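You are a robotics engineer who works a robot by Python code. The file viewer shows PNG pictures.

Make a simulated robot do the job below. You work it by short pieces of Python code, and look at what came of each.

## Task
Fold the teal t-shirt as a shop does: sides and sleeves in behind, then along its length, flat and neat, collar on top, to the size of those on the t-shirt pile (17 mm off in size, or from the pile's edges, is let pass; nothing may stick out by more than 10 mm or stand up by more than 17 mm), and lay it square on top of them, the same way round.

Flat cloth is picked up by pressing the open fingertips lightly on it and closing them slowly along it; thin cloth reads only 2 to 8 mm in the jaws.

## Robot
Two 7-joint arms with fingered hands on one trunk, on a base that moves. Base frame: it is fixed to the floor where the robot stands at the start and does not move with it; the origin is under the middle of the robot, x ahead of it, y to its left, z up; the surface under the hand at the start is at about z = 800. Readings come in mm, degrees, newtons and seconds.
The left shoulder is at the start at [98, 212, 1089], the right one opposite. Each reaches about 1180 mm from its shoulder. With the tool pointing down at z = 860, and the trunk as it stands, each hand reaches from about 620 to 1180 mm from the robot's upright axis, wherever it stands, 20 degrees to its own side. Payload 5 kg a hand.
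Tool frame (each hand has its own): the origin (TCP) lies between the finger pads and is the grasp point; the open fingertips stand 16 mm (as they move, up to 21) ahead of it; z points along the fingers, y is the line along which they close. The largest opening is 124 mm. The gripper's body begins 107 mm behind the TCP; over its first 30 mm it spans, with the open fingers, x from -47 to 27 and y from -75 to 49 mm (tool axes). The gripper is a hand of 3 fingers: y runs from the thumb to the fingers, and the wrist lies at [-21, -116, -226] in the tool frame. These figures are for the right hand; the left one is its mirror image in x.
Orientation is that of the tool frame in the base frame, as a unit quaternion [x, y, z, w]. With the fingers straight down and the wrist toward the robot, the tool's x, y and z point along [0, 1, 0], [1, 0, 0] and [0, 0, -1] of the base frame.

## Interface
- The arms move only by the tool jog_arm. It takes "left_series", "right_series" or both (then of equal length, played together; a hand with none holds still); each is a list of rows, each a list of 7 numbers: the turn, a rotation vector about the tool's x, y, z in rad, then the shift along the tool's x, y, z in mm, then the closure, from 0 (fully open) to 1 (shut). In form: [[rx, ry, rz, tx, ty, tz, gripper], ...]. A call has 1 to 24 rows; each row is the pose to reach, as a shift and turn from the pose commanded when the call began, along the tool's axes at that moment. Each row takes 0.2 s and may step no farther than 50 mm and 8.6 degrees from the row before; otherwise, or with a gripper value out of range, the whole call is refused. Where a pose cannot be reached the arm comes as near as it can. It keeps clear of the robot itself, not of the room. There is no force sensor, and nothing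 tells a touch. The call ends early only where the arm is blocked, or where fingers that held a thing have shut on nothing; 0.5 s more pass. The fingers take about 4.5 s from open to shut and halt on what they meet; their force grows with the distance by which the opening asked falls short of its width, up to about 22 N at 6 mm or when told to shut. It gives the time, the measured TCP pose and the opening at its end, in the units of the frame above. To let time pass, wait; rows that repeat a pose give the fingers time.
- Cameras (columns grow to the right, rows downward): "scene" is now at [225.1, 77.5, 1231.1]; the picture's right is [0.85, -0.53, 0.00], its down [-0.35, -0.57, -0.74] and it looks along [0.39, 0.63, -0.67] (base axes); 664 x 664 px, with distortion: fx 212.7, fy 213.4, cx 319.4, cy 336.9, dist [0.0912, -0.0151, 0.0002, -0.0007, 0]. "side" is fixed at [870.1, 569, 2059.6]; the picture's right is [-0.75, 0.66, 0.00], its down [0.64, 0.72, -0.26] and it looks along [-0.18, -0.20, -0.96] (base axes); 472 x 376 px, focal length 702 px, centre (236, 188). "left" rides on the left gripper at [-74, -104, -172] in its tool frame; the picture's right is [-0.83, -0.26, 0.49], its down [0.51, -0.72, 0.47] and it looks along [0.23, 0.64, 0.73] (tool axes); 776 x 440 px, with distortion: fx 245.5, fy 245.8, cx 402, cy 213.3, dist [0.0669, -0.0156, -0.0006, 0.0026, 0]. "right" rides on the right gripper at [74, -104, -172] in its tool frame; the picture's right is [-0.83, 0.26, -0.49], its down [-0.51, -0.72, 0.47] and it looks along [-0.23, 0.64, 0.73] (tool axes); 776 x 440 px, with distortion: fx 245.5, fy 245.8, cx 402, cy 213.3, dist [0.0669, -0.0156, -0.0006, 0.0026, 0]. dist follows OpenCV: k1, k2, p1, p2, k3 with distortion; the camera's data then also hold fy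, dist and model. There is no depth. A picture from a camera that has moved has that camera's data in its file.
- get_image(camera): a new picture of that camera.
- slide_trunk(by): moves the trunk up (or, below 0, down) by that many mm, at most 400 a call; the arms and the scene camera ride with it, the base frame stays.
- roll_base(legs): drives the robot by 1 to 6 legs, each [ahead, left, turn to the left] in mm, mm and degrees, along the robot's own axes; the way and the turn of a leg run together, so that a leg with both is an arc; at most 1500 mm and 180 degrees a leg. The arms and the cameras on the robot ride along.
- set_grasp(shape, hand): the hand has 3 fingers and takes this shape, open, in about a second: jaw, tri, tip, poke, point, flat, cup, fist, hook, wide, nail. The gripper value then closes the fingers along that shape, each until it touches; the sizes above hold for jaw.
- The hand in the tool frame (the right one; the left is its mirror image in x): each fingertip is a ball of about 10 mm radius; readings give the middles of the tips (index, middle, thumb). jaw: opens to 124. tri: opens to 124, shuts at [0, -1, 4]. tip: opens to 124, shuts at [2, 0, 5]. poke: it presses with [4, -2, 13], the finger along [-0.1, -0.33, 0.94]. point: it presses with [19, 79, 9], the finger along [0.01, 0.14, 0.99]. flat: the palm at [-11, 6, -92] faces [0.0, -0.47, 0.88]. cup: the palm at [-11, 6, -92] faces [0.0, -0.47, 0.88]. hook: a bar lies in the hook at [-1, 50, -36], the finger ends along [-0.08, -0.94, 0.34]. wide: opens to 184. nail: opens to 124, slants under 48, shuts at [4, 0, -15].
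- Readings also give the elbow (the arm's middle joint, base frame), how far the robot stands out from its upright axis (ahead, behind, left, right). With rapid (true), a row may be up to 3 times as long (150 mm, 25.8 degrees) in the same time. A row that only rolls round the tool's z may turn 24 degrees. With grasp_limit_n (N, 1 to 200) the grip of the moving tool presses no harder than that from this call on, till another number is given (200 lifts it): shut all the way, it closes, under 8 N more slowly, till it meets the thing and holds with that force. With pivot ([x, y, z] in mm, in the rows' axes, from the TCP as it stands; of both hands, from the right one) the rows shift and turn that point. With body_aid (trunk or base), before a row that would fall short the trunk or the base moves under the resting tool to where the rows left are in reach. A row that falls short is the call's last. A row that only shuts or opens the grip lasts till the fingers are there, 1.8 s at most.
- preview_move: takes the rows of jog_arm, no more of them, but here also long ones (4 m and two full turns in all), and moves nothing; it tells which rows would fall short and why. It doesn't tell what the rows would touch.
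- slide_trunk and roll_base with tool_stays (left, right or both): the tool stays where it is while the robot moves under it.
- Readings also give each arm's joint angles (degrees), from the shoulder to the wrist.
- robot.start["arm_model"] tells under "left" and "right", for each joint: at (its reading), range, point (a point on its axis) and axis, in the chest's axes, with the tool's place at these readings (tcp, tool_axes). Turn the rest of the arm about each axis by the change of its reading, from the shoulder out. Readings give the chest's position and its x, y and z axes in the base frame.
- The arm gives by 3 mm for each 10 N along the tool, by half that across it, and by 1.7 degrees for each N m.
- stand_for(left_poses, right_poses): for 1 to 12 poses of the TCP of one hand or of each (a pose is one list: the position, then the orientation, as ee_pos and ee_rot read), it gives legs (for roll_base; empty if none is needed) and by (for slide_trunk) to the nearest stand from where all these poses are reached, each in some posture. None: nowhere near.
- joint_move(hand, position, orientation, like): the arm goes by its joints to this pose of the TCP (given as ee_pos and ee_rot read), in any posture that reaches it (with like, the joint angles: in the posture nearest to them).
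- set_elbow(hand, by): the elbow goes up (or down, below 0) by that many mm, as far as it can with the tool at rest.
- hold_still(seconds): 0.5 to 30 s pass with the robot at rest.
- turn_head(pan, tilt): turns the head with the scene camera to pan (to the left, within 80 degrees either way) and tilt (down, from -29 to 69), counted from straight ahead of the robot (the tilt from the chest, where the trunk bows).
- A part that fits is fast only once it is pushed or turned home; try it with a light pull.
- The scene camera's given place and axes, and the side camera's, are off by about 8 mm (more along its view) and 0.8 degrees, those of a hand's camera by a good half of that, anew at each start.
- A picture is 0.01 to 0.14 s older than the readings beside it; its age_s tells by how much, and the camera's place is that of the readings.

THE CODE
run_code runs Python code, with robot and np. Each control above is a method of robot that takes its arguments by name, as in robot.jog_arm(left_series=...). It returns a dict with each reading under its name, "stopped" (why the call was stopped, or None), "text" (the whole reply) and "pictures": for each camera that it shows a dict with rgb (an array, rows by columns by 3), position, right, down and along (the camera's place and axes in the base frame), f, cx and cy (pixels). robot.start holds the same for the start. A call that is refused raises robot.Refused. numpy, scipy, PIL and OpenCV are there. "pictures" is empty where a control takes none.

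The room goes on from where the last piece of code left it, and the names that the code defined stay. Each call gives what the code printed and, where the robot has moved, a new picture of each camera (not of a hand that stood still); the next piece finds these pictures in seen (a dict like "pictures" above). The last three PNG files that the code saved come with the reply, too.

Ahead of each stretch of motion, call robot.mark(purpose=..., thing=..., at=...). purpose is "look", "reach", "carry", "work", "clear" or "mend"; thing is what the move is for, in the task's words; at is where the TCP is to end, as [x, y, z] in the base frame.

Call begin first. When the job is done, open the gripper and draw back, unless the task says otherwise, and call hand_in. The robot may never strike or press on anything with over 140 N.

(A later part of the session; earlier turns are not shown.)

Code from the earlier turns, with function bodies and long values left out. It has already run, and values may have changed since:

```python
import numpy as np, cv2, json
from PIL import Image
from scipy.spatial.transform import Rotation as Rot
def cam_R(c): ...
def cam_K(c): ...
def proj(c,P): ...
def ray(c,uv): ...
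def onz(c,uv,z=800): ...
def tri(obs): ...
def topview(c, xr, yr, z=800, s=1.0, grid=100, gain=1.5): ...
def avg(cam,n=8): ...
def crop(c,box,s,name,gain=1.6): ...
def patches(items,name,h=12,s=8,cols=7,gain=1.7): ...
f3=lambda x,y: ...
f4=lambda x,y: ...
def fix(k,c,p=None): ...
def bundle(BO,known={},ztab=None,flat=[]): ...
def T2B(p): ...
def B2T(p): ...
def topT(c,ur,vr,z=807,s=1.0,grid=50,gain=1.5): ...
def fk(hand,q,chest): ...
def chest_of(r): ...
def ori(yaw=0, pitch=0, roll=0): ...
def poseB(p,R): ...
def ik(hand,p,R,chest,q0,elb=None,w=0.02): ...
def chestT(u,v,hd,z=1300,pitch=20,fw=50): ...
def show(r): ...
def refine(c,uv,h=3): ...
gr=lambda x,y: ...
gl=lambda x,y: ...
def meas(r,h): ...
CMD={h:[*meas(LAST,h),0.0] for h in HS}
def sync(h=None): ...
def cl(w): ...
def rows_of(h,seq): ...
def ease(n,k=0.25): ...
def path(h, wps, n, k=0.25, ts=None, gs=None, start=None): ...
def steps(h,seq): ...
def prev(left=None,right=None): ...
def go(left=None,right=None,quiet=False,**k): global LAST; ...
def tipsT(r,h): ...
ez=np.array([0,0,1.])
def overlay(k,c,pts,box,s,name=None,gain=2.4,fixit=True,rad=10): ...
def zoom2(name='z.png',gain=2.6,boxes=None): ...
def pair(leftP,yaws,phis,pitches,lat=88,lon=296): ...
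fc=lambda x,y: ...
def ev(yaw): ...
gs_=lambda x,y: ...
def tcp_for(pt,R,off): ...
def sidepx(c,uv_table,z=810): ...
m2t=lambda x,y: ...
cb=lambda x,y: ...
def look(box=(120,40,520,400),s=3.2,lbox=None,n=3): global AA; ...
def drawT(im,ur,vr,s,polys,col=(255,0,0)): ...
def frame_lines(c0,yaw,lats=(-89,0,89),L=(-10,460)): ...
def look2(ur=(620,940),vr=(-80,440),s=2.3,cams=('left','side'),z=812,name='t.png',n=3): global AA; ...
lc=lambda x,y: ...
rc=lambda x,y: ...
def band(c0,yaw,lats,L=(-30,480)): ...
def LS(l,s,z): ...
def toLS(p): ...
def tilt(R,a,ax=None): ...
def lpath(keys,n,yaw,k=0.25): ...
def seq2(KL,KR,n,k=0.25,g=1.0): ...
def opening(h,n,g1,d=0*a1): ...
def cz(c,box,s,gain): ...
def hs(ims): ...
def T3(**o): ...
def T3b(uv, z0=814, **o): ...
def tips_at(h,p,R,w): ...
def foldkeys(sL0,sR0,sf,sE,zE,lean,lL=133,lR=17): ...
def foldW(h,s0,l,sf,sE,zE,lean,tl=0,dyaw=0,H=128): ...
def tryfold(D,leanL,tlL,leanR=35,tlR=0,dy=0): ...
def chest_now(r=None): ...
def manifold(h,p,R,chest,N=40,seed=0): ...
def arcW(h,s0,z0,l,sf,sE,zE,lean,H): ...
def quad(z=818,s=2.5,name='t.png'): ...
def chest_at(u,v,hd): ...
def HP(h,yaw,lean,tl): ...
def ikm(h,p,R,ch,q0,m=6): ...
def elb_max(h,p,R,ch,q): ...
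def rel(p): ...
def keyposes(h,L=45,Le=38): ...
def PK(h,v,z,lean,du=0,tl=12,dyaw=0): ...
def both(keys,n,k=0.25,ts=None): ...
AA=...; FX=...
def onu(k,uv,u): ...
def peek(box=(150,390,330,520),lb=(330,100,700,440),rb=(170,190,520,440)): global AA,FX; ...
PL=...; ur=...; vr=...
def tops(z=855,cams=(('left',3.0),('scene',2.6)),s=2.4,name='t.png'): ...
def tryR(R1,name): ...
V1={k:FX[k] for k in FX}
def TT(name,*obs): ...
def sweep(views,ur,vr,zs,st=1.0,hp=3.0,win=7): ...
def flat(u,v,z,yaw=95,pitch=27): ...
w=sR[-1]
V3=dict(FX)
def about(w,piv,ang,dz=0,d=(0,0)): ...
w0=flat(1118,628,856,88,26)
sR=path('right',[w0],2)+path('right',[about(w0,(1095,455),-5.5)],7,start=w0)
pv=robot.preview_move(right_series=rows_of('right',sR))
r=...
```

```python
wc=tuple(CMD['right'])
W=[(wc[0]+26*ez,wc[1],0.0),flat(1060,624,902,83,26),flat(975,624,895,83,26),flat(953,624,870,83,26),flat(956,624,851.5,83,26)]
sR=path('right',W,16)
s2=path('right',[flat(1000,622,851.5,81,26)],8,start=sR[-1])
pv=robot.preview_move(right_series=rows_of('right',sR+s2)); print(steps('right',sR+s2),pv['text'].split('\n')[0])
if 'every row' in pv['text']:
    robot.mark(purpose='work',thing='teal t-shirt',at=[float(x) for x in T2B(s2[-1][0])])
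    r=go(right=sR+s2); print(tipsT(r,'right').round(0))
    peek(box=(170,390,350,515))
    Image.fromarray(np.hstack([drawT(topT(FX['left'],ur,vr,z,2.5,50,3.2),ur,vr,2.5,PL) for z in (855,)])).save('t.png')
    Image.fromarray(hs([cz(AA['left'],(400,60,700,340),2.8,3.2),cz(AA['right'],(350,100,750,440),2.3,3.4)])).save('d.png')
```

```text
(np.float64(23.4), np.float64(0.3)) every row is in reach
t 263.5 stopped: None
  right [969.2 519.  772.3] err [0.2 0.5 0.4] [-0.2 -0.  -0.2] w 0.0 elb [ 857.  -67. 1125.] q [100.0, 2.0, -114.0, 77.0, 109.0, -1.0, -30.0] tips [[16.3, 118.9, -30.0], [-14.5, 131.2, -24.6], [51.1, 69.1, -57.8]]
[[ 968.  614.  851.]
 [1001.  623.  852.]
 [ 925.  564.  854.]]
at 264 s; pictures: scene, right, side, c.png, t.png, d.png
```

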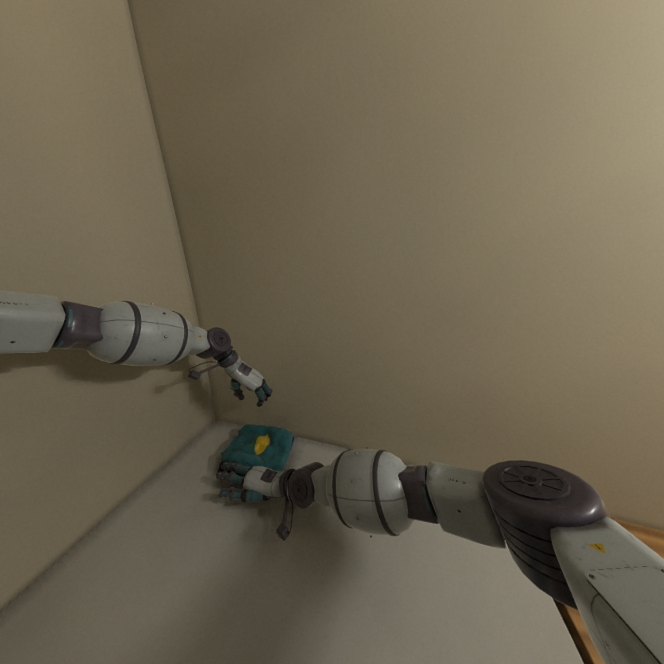

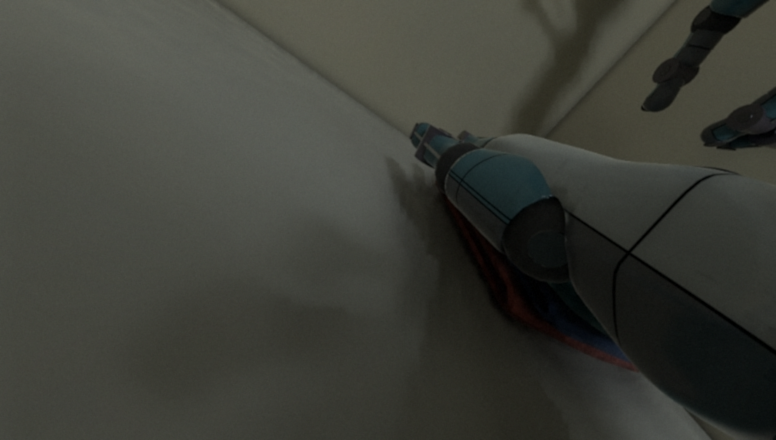

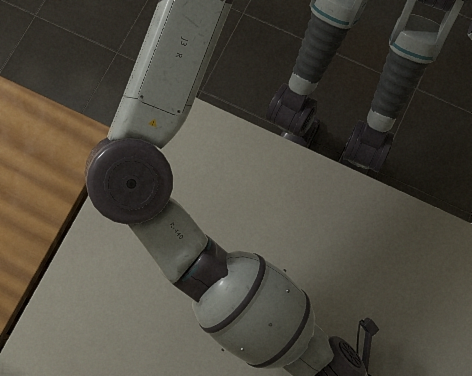

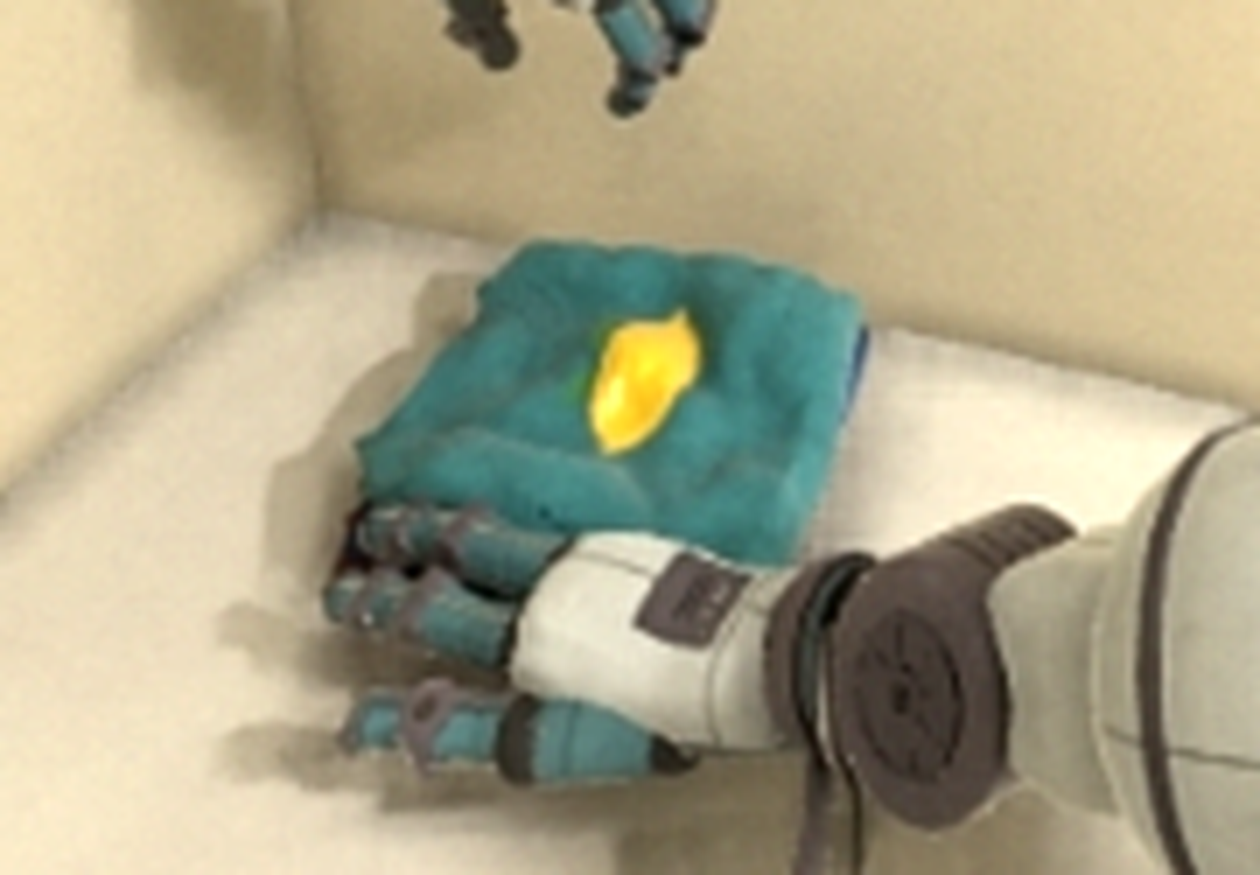

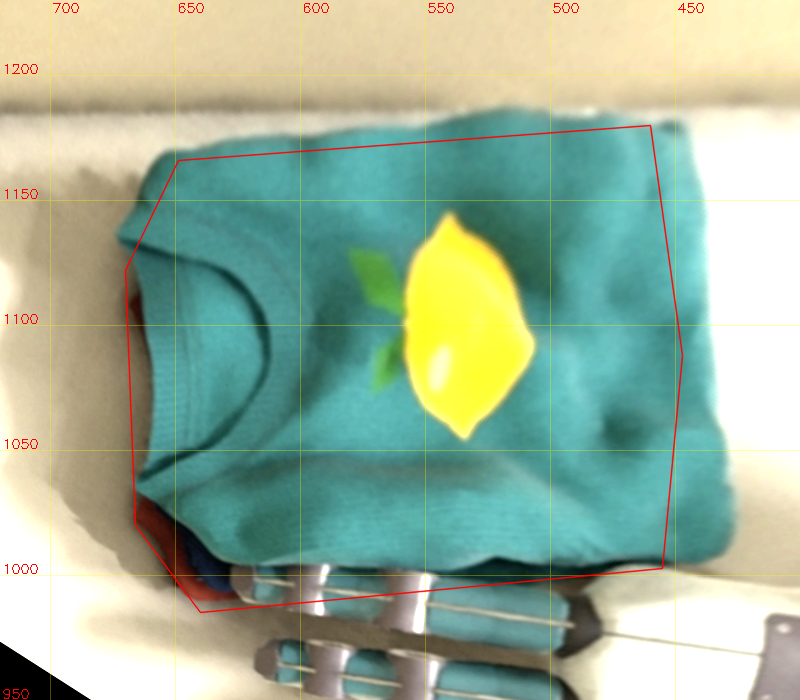

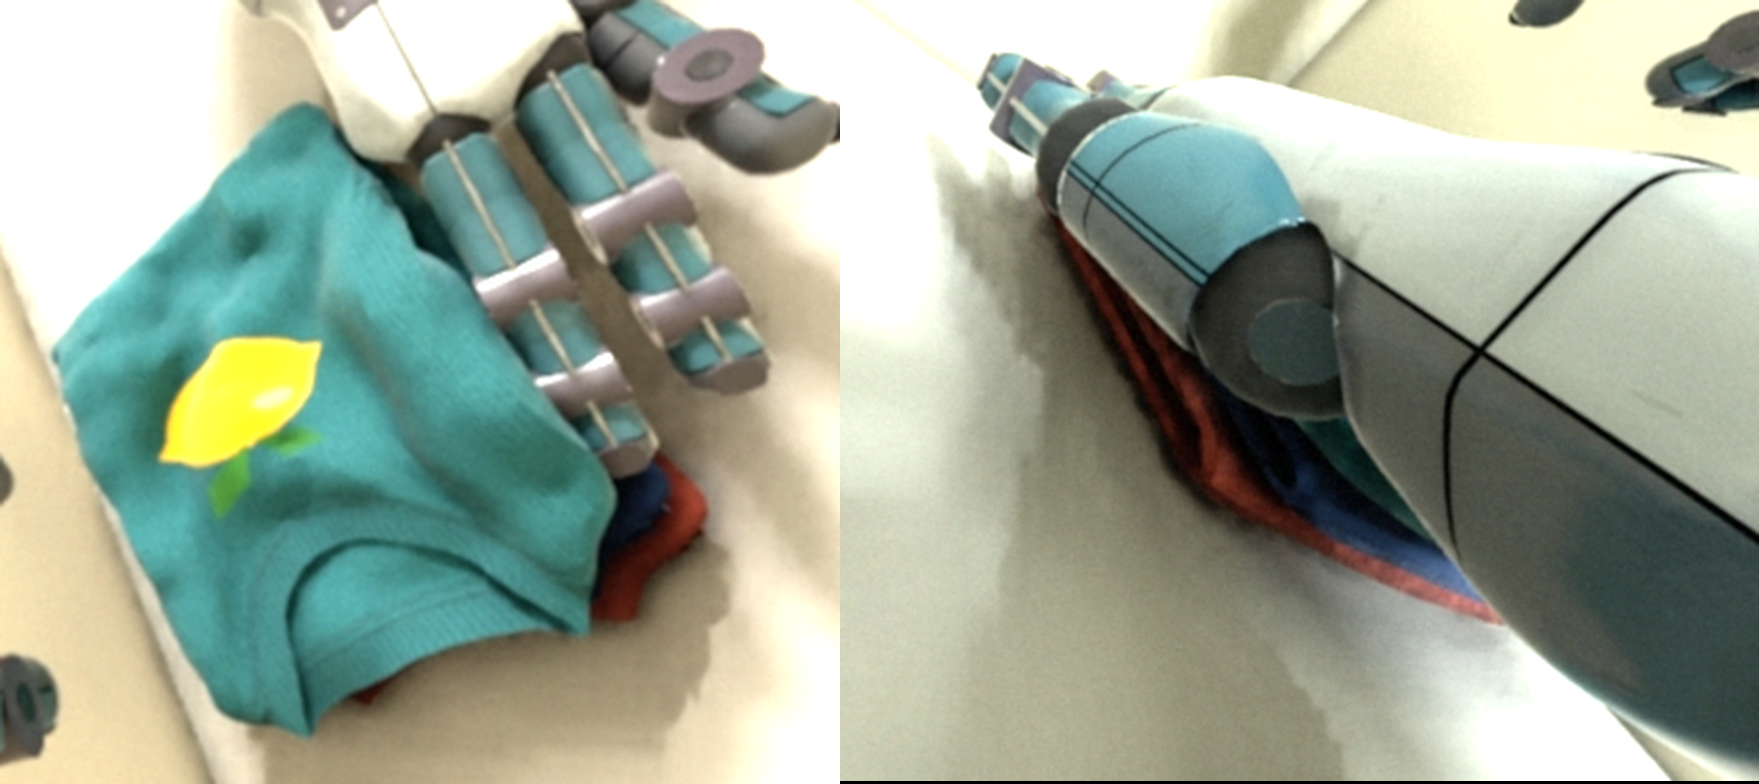

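```python
sR=path('right',[flat(1009,621,851.5,78,26)],3); sR+=[sR[-1]]
sR+=path('right',[flat(968,623,852,83,24),flat(950,620,885,88,20)],10,start=sR[-1])
pv=robot.preview_move(right_series=rows_of('right',sR)); print(steps('right',sR),pv['text'].split('\n')[0])
if 'every row' in pv['text']:
    r=go(right=sR); print(tipsT(r,'right').round(0))
    peek(box=(170,390,350,515))
    Image.fromarray(np.hstack([drawT(topT(FX['left'],ur,vr,z,2.5,50,3.2),ur,vr,2.5,PL) for z in (855,)])).save('t.png')
    Image.fromarray(hs([cz(AA['left'],(400,60,700,340),2.8,3.2),cz(AA['right'],(350,100,750,440),2.3,3.4)])).save('d.png')
```

```text
(np.float64(11.3), np.float64(1.5)) every row is in reach
t 266.7 stopped: None
  right [932.  505.5 817.7] err [ 0.5 -0.2  0.7] [ 0.1 -0.  -0.1] w 0.0 elb [ 873.  -66. 1196.] q [108.0, 2.0, -117.0, 84.0, 115.0, -6.0, -31.0] tips [[16.3, 118.9, -30.0], [-14.5, 131.2, -24.6], [51.1, 69.1, -57.8]]
[[919. 607. 887.]
 [951. 620. 886.]
 [883. 552. 896.]]
at 267 s; pictures: scene, right, side, c.png, t.png, d.png
```

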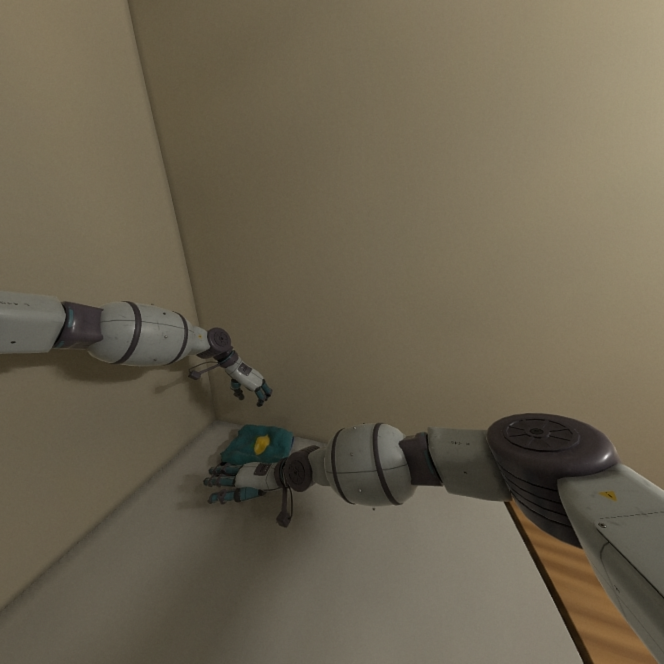

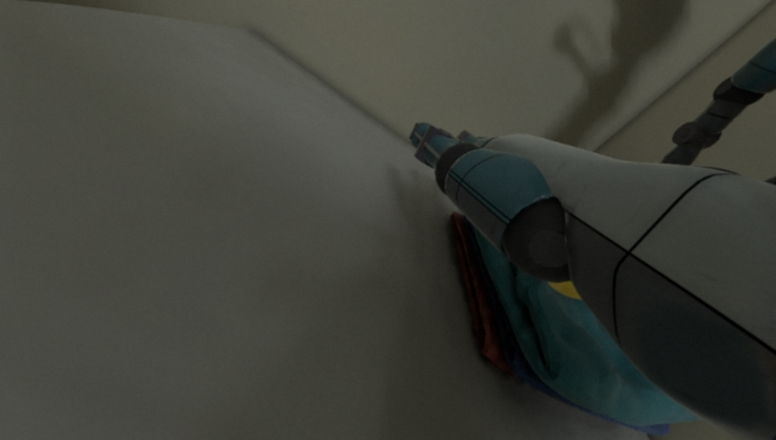

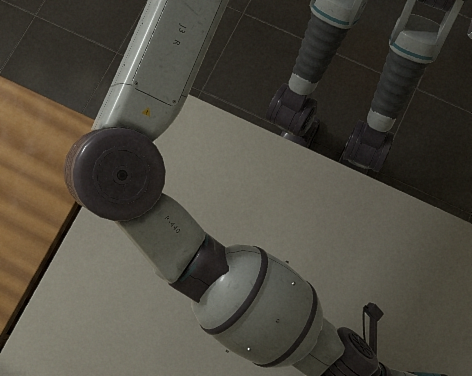

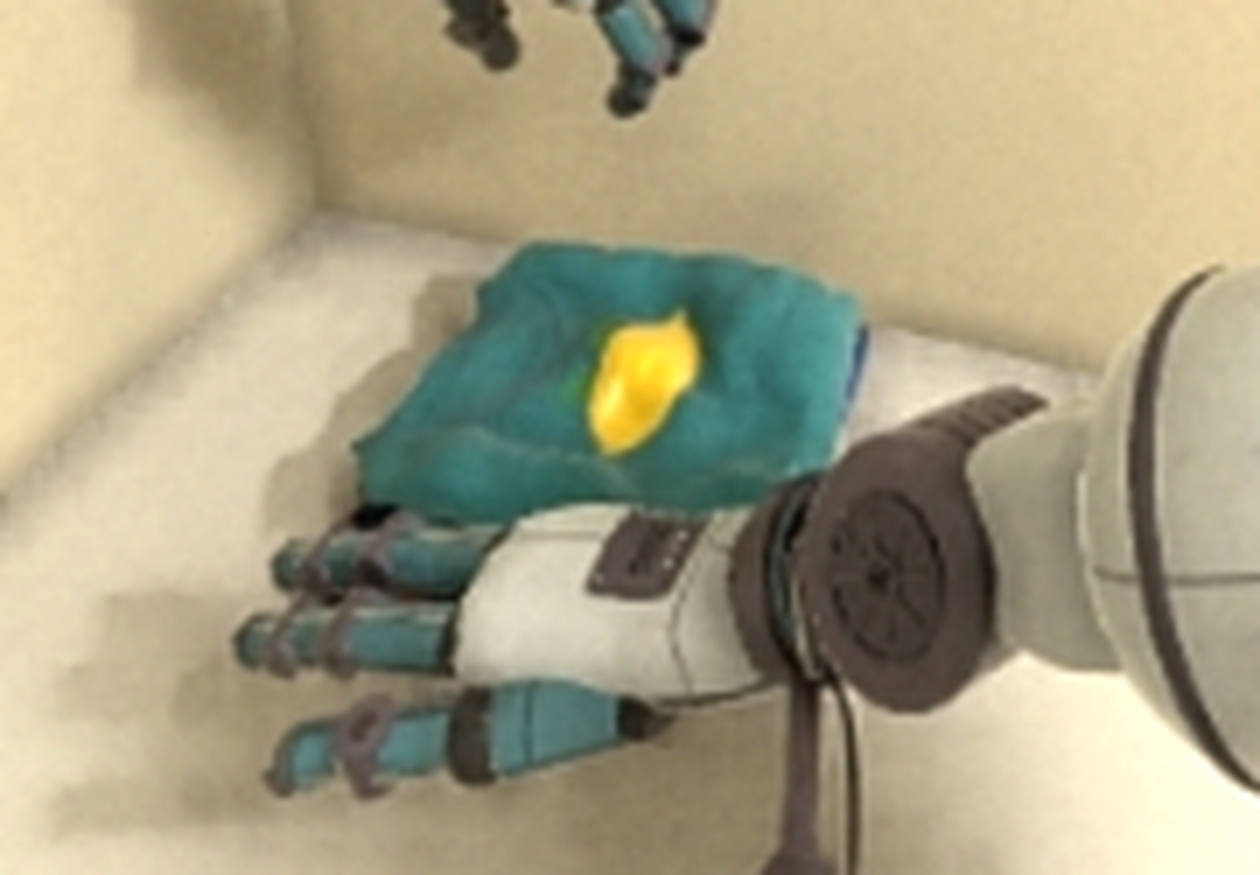

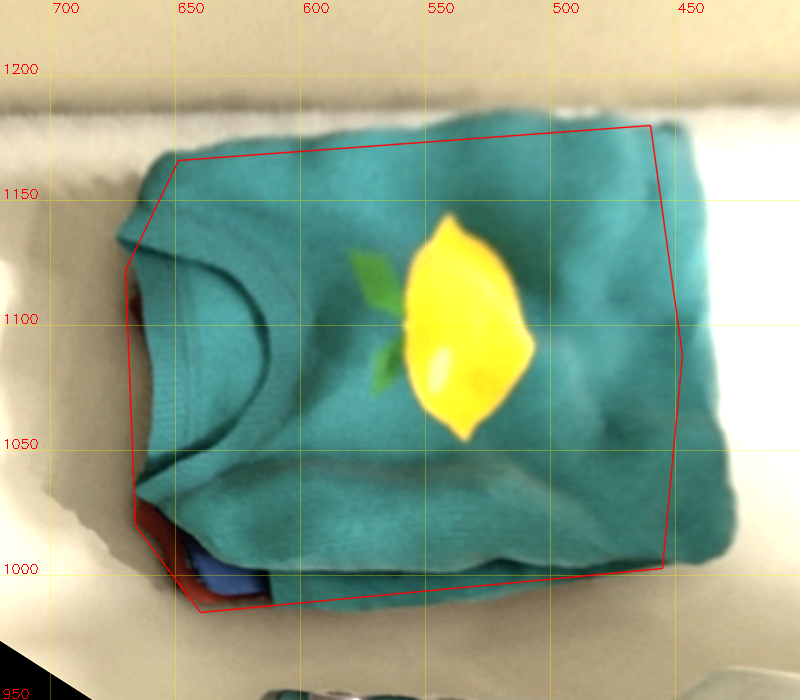

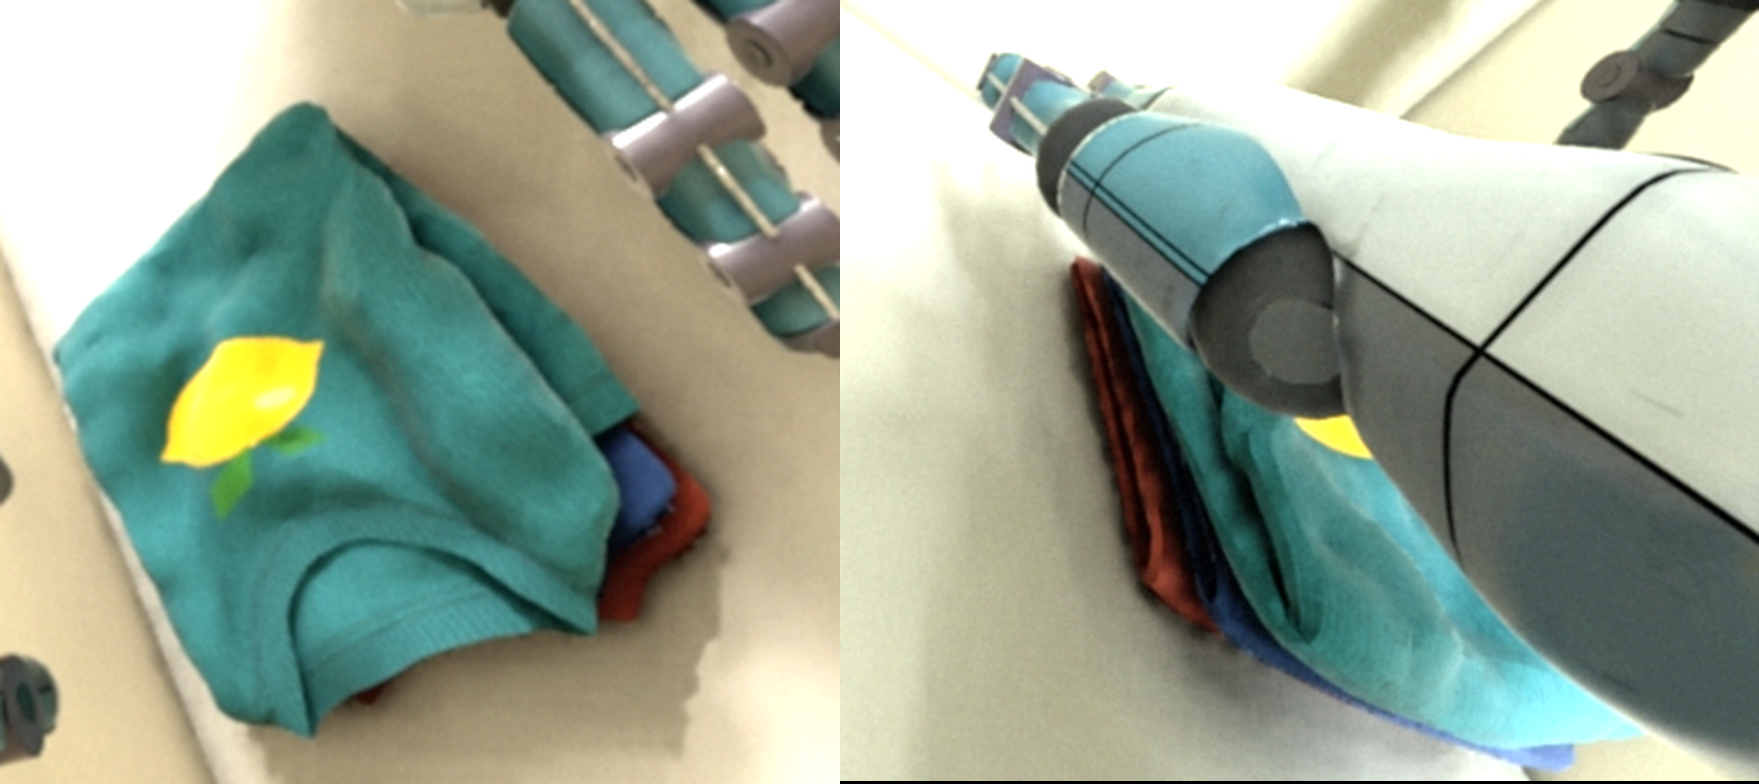

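```python
AA={k:avg(k,6) for k in ['left','right','scene']}; FX={k:fix(k,AA[k]) for k in AA}; V4=dict(FX)
def lemon(c):
    x=c['rgb'].astype(float); m=(x[...,0]>2.5*x[...,2]+8)&(x[...,1]>0.55*x[...,0])&(x[...,0]>25)
    n,lab,stt,cen=cv2.connectedComponentsWithStats(m.astype(np.uint8)); i=1+stt[1:,4].argmax()
    return cen[i],stt[i,4]
cl_,cs_=lemon(FX['left']),lemon(FX['scene']); print(cl_,cs_)
TT('lemon centre now',(FX['left'],cl_[0]+0.5),(FX['scene'],cs_[0]+0.5))
TT('lemon centre before',(V1['left'],lemon(V1['left'])[0]+0.5),(V1['scene'],lemon(V1['scene'])[0]+0.5))
TT('lemon near',(FX['left'],(400+323/2.8,60+341/2.8)),(FX['scene'],(170+610/7,390+455/7)))
TT('lemon far',(FX['left'],(400+161/2.8,60+461/2.8)),(FX['scene'],(170+682/7,390+312/7)))
Image.fromarray(hs([cz(AA['right'],(440,200,740,440),3.2,3.6),cz(AA['scene'],(205,415,305,490),8,2.8)])).save('d.png')
```

```text
(array([485.01174168, 202.03913894]), np.int32(1533)) (array([552.89361702, 587.77777778]), np.int32(423))
lemon centre now [ 915.3  279.8 1052.6] [345.7, 345.7]
lemon centre before [1083.9  544.1  875.8] [1.4, 1.4]
lemon near [1050.4  537.9  862.3] [1.8, 1.8]
lemon far [1135.7  547.9  868.2] [2.5, 2.5]
at 267 s; pictures: d.png
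```

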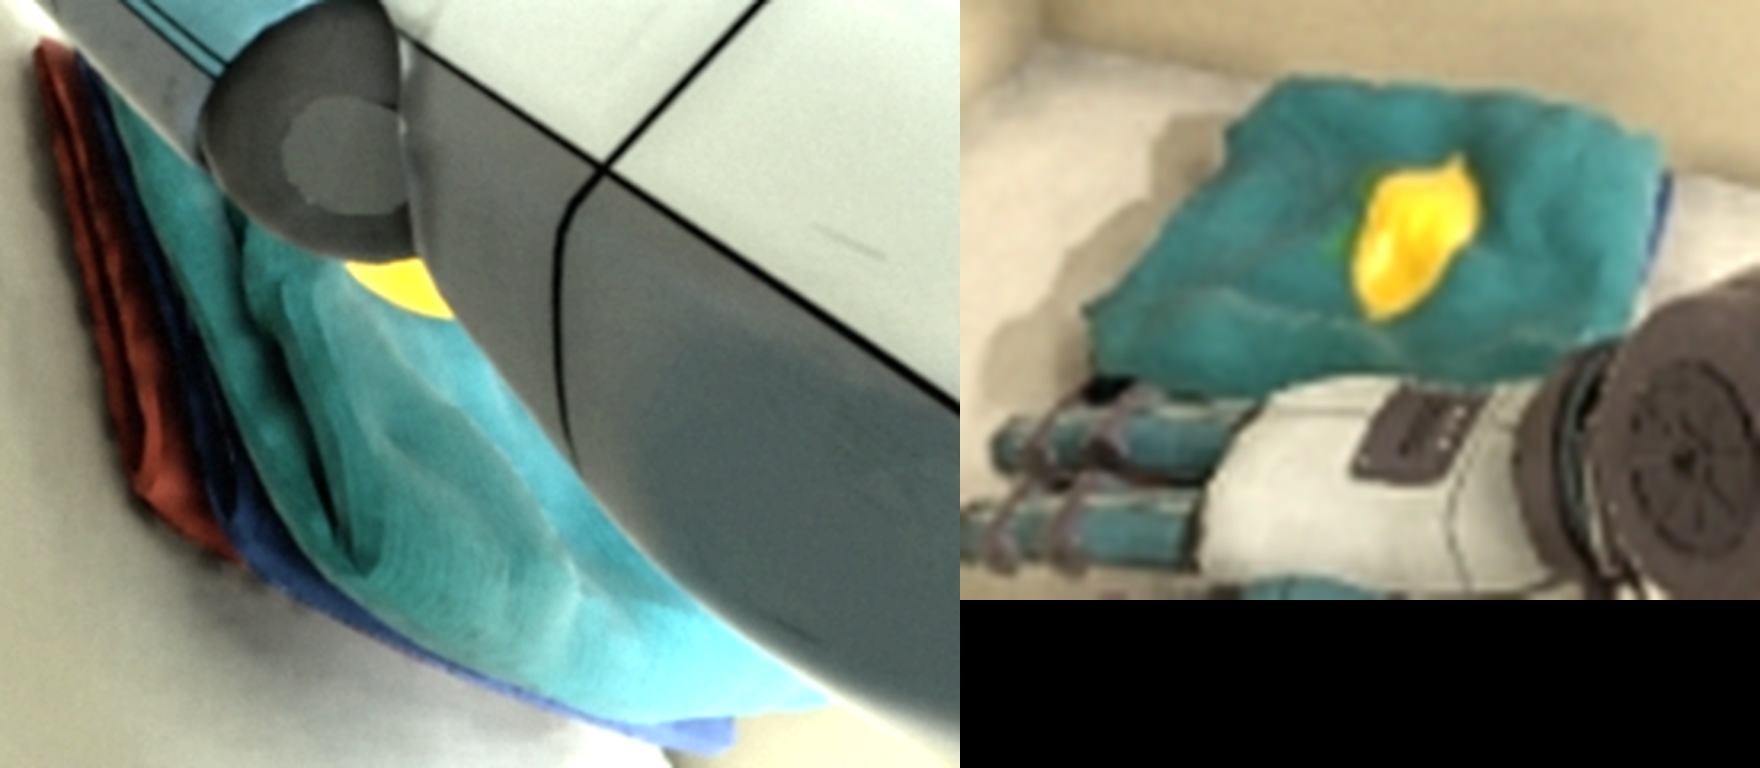

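```python
print('ridge',onu('scene',(238.8,451.3),1033).round(0),onu('scene',(258,457),1035).round(0))
W=[flat(985,628,912,90,23),flat(1070,632,915,91,24),flat(1102,634,895,92,24.5),flat(1098,634,874,92,24.5)]
sR=path('right',W,15); s2=path('right',[flat(1056,632,872,92,24.5)],7,start=sR[-1])
pv=robot.preview_move(right_series=rows_of('right',sR+s2)); print(steps('right',sR+s2),pv['text'].split('\n')[0])
def pk():
    peek(box=(170,390,350,515))
    Image.fromarray(hs([drawT(topT(FX['left'],ur,vr,857,2.5,50,3.2),ur,vr,2.5,PL),cz(AA['right'],(300,100,700,440),2.06,3.4)])).save('b.png')
if 'every row' in pv['text']:
    robot.mark(purpose='work',thing='teal t-shirt',at=[float(x) for x in T2B(s2[-1][0])])
    r=go(right=sR+s2); print(tipsT(r,'right').round(0)); pk()
```

```text
ridge [1033.  596.  878.] [1035.  526.  871.]
(np.float64(18.6), np.float64(1.2)) every row is in reach
t 271.5 stopped: None
  right [1045.9  522.2  795.4] err [ 0.6 -0.2  0.2] [-0.1 -0.1 -0.2] w 0.0 elb [ 829.  -30. 1059.] q [89.0, -2.0, -89.0, 56.0, 124.0, -34.0, -68.0] tips [[16.3, 118.9, -30.0], [-14.5, 131.2, -24.6], [51.1, 69.1, -57.8]]
[[1026.  617.  872.]
 [1057.  632.  872.]
 [ 993.  560.  877.]]
at 272 s; pictures: scene, right, side, c.png, b.png
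```

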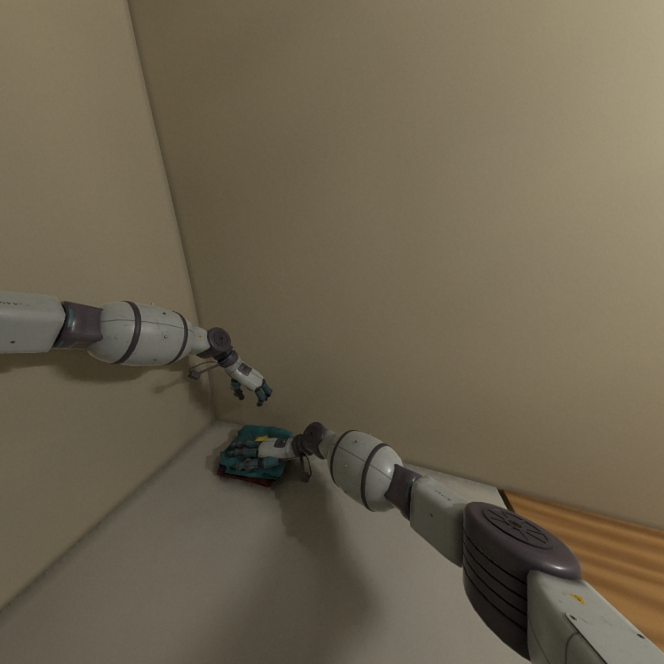

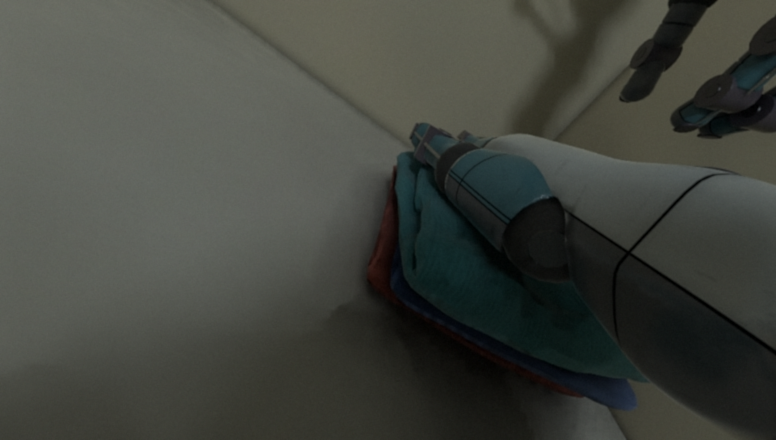

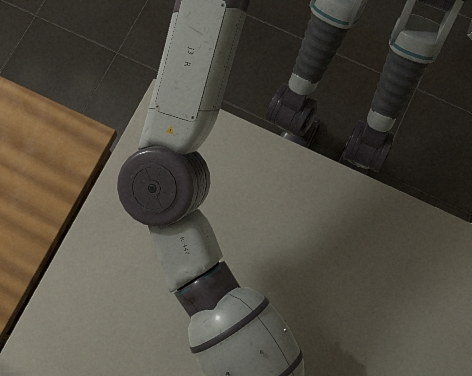

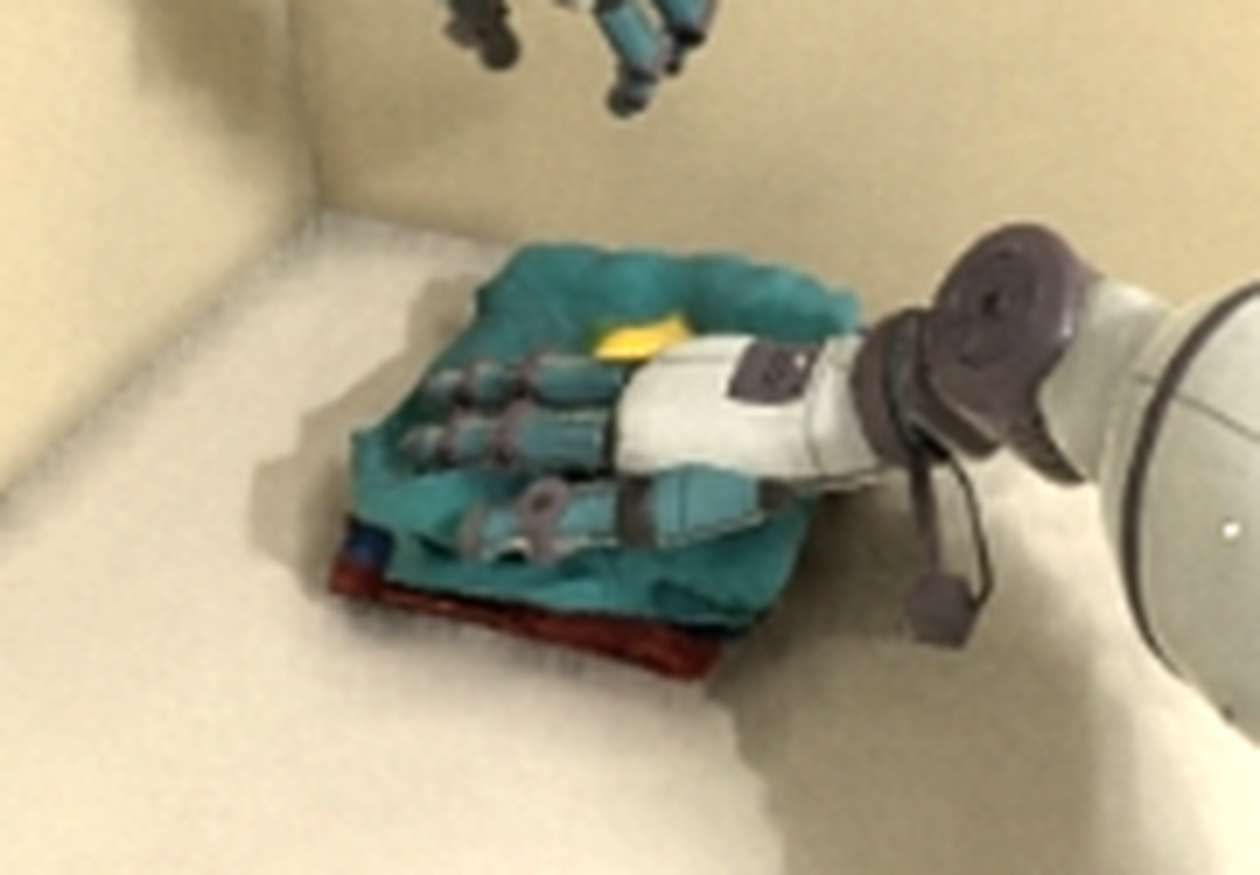

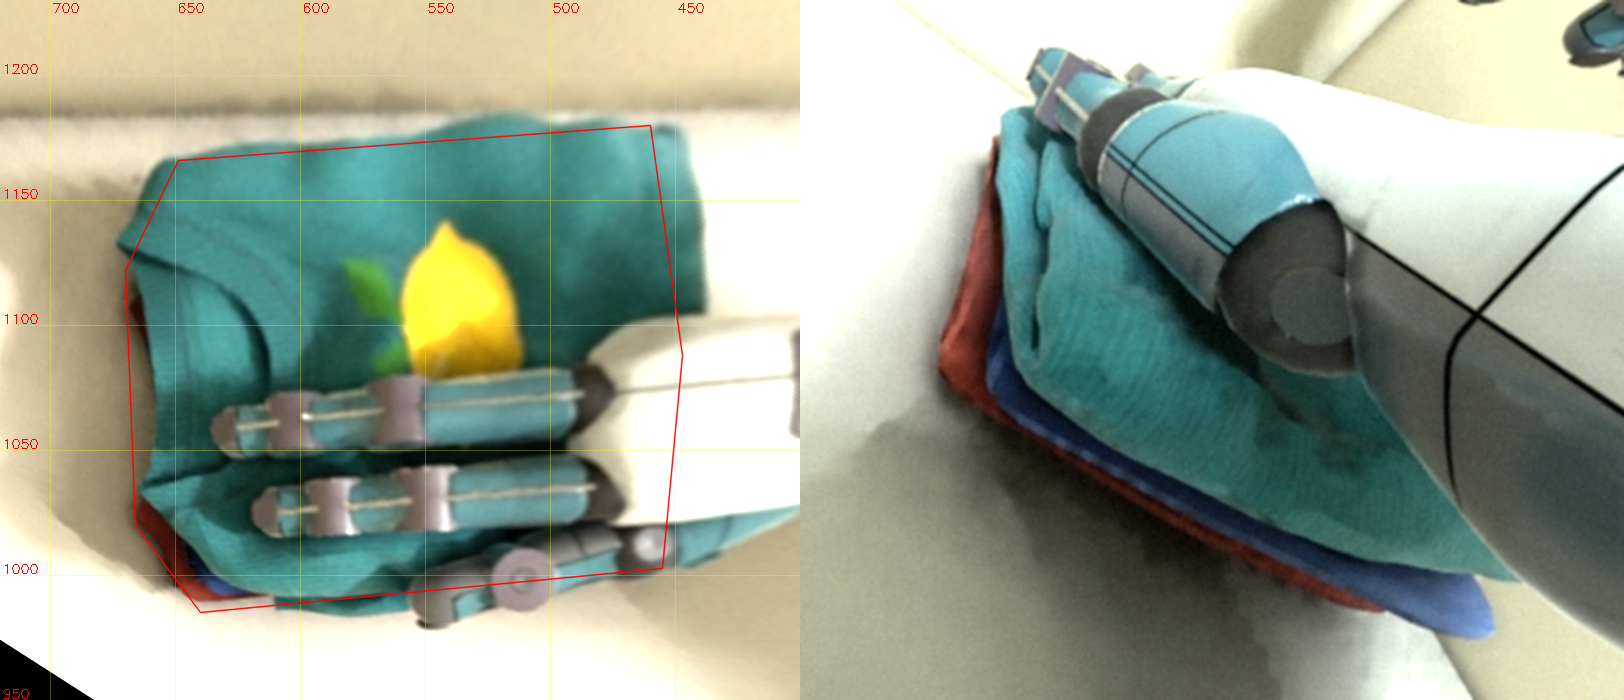

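```python
sR=path('right',[flat(1044,631,871,92,24.5),flat(1042,631,864,92,25)],5); sR+=[sR[-1]]
sR+=path('right',[flat(1043,631,890,92,25),flat(1040,560,925,92,25)],8,start=sR[-1])
pv=robot.preview_move(right_series=rows_of('right',sR)); print(steps('right',sR),pv['text'].split('\n')[0])
if 'every row' in pv['text']:
    r=go(right=sR); print(tipsT(r,'right').round(0)); pk()
```

```text
(np.float64(20.3), np.float64(0.3)) every row is in reach
t 274.9 stopped: None
  right [1028.9  451.1  847.9] err [-0.4  0.   0.6] [ 0.1 -0.  -0.1] w 0.0 elb [ 843. -126. 1092.] q [94.0, 9.0, -91.0, 73.0, 122.0, -31.0, -60.0] tips [[16.3, 118.9, -30.0], [-14.5, 131.2, -24.6], [51.1, 69.1, -57.8]]
[[1009.  546.  925.]
 [1040.  560.  926.]
 [ 977.  488.  930.]]
at 275 s; pictures: scene, right, side, c.png, b.png
```

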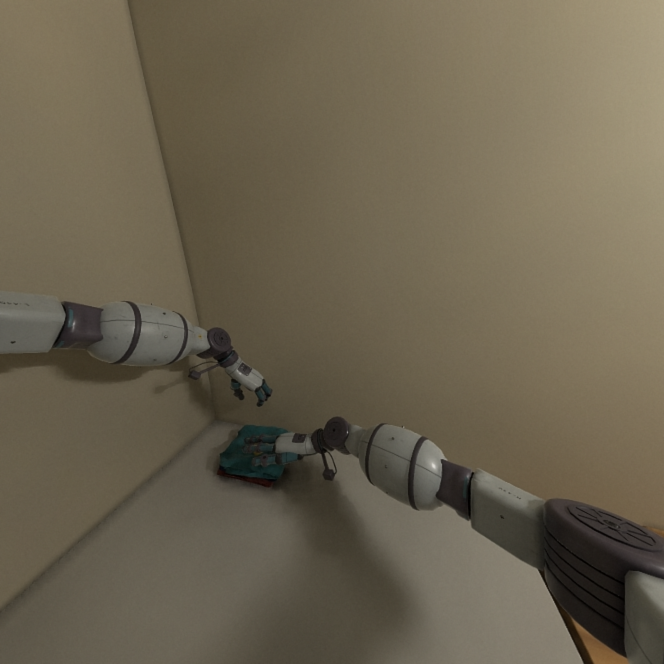

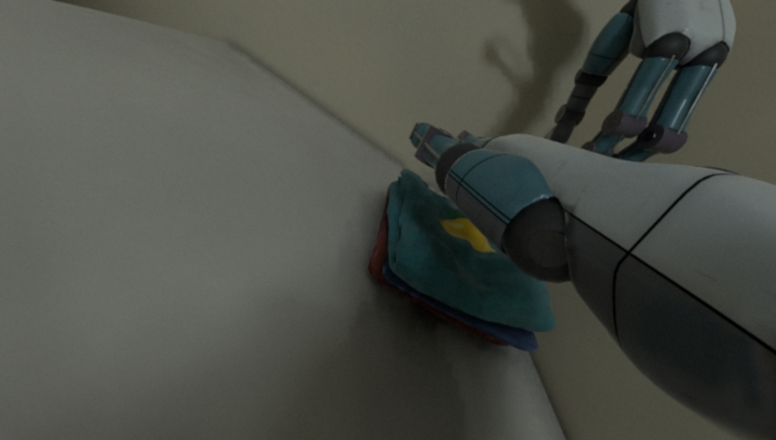

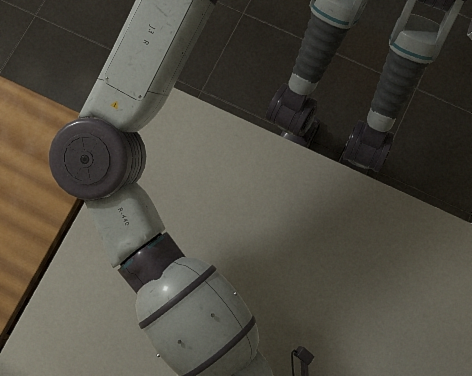

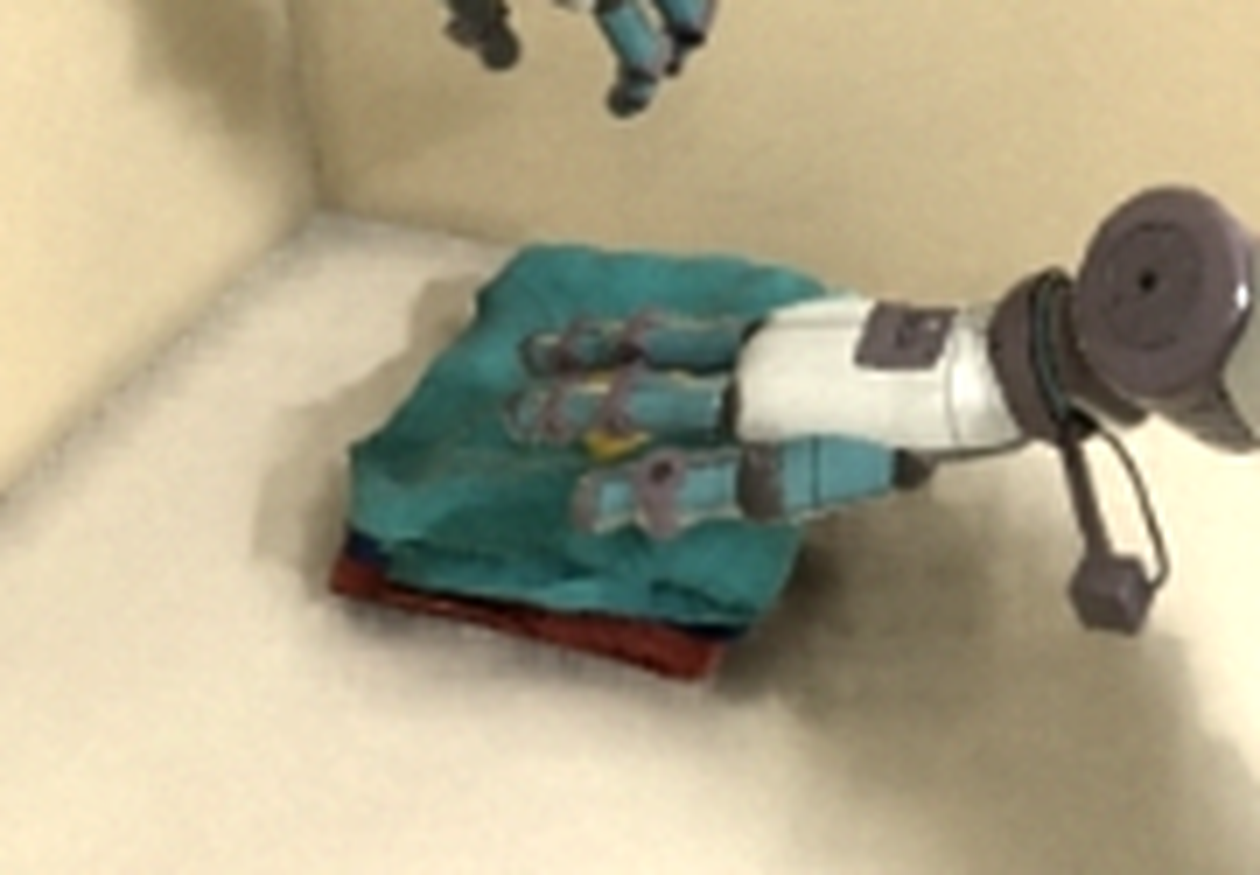

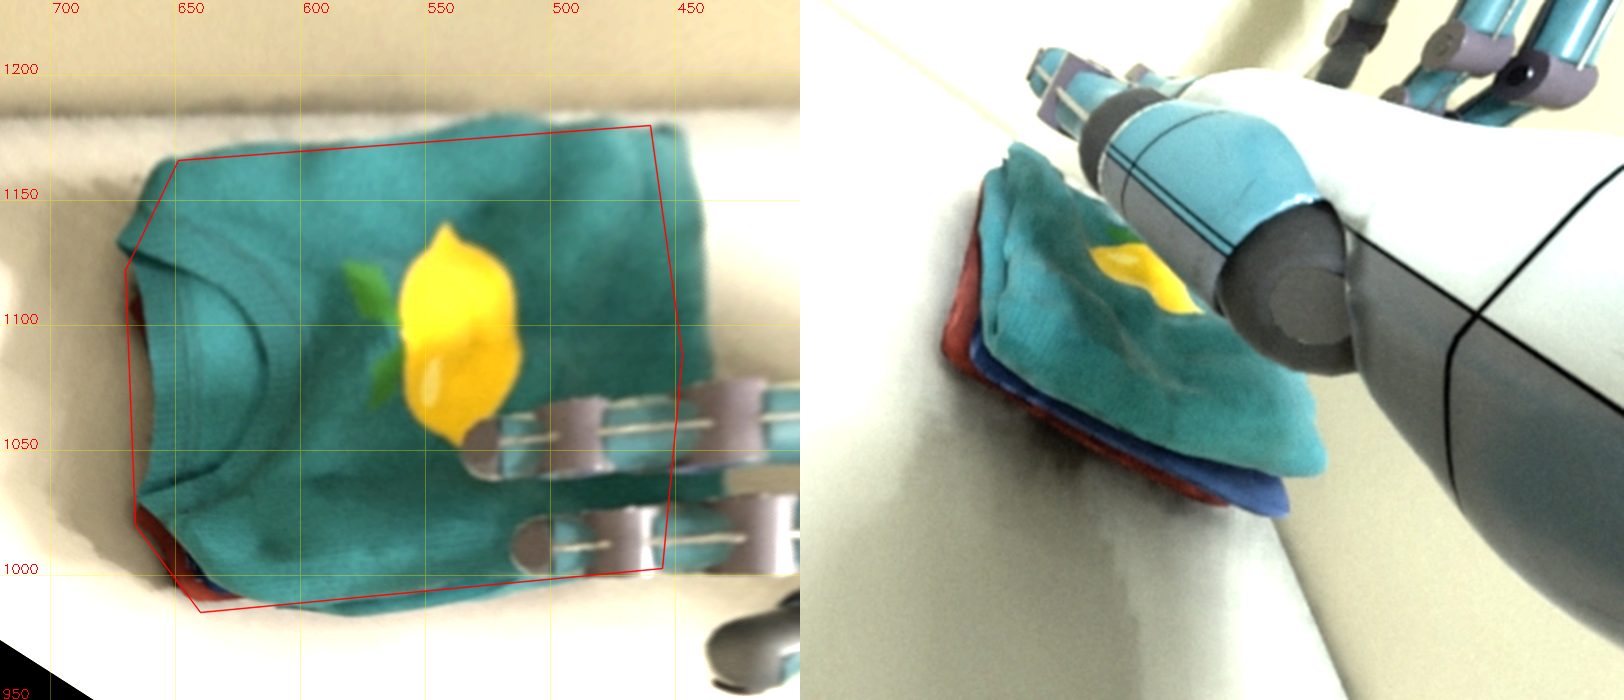

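```python
AA={k:avg(k,6) for k in ['left','right','scene']}; FX={k:fix(k,AA[k]) for k in AA}; V5=dict(FX)
def topx(k,u,v,z): return proj(FX[k],T2B(np.array([u,v,z])))+0.5
print(B2T(FX['right']['position']).round(0),B2T(FX['left']['position']).round(0))
TT('teal fold far',(FX['right'],(554.5,327)),(FX['left'],topx('left',1179,447,857)))
TT('blue fold far',(FX['right'],(537,348)),(V4['scene'],(170+868/7,390+328/7)))
TT('teal fold near',(FX['right'],(392,267)),(V4['left'],(400+322/2.8,60+108/2.8)))
TT('blue fold near',(FX['right'],(383.5,272)),(FX['scene'],(170+745/7,390+635/7)))
TT('red fold near',(FX['right'],(369,269)),(FX['scene'],(170+700/7,390+680/7)))
pts=[(np.array([u,v,z]),col,0) for u in (1005,1090,1175) for v,z,col in [(445,830,(255,255,0)),(445,850,(255,0,0)),(445,870,(255,0,255))]]
im=overlay('right',AA['right'],pts,(355,155,585,365),5.0,gain=3.6); Image.fromarray(im).save('d.png')
```

```text
[956. 289. 957.] [ 996.  661. 1154.]
teal fold far [1170.8  456.3  868.9] [0.7, 0.7]
blue fold far [1181.8  460.8  836.4] [2.3, 2.3]
teal fold near [1006.5  435.6  850.6] [1.7, 1.7]
blue fold near [1008.5  447.1  832.4] [1.7, 1.7]
red fold near [1002.   467.3  810.5] [2.9, 2.9]
at 275 s; pictures: d.png
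```

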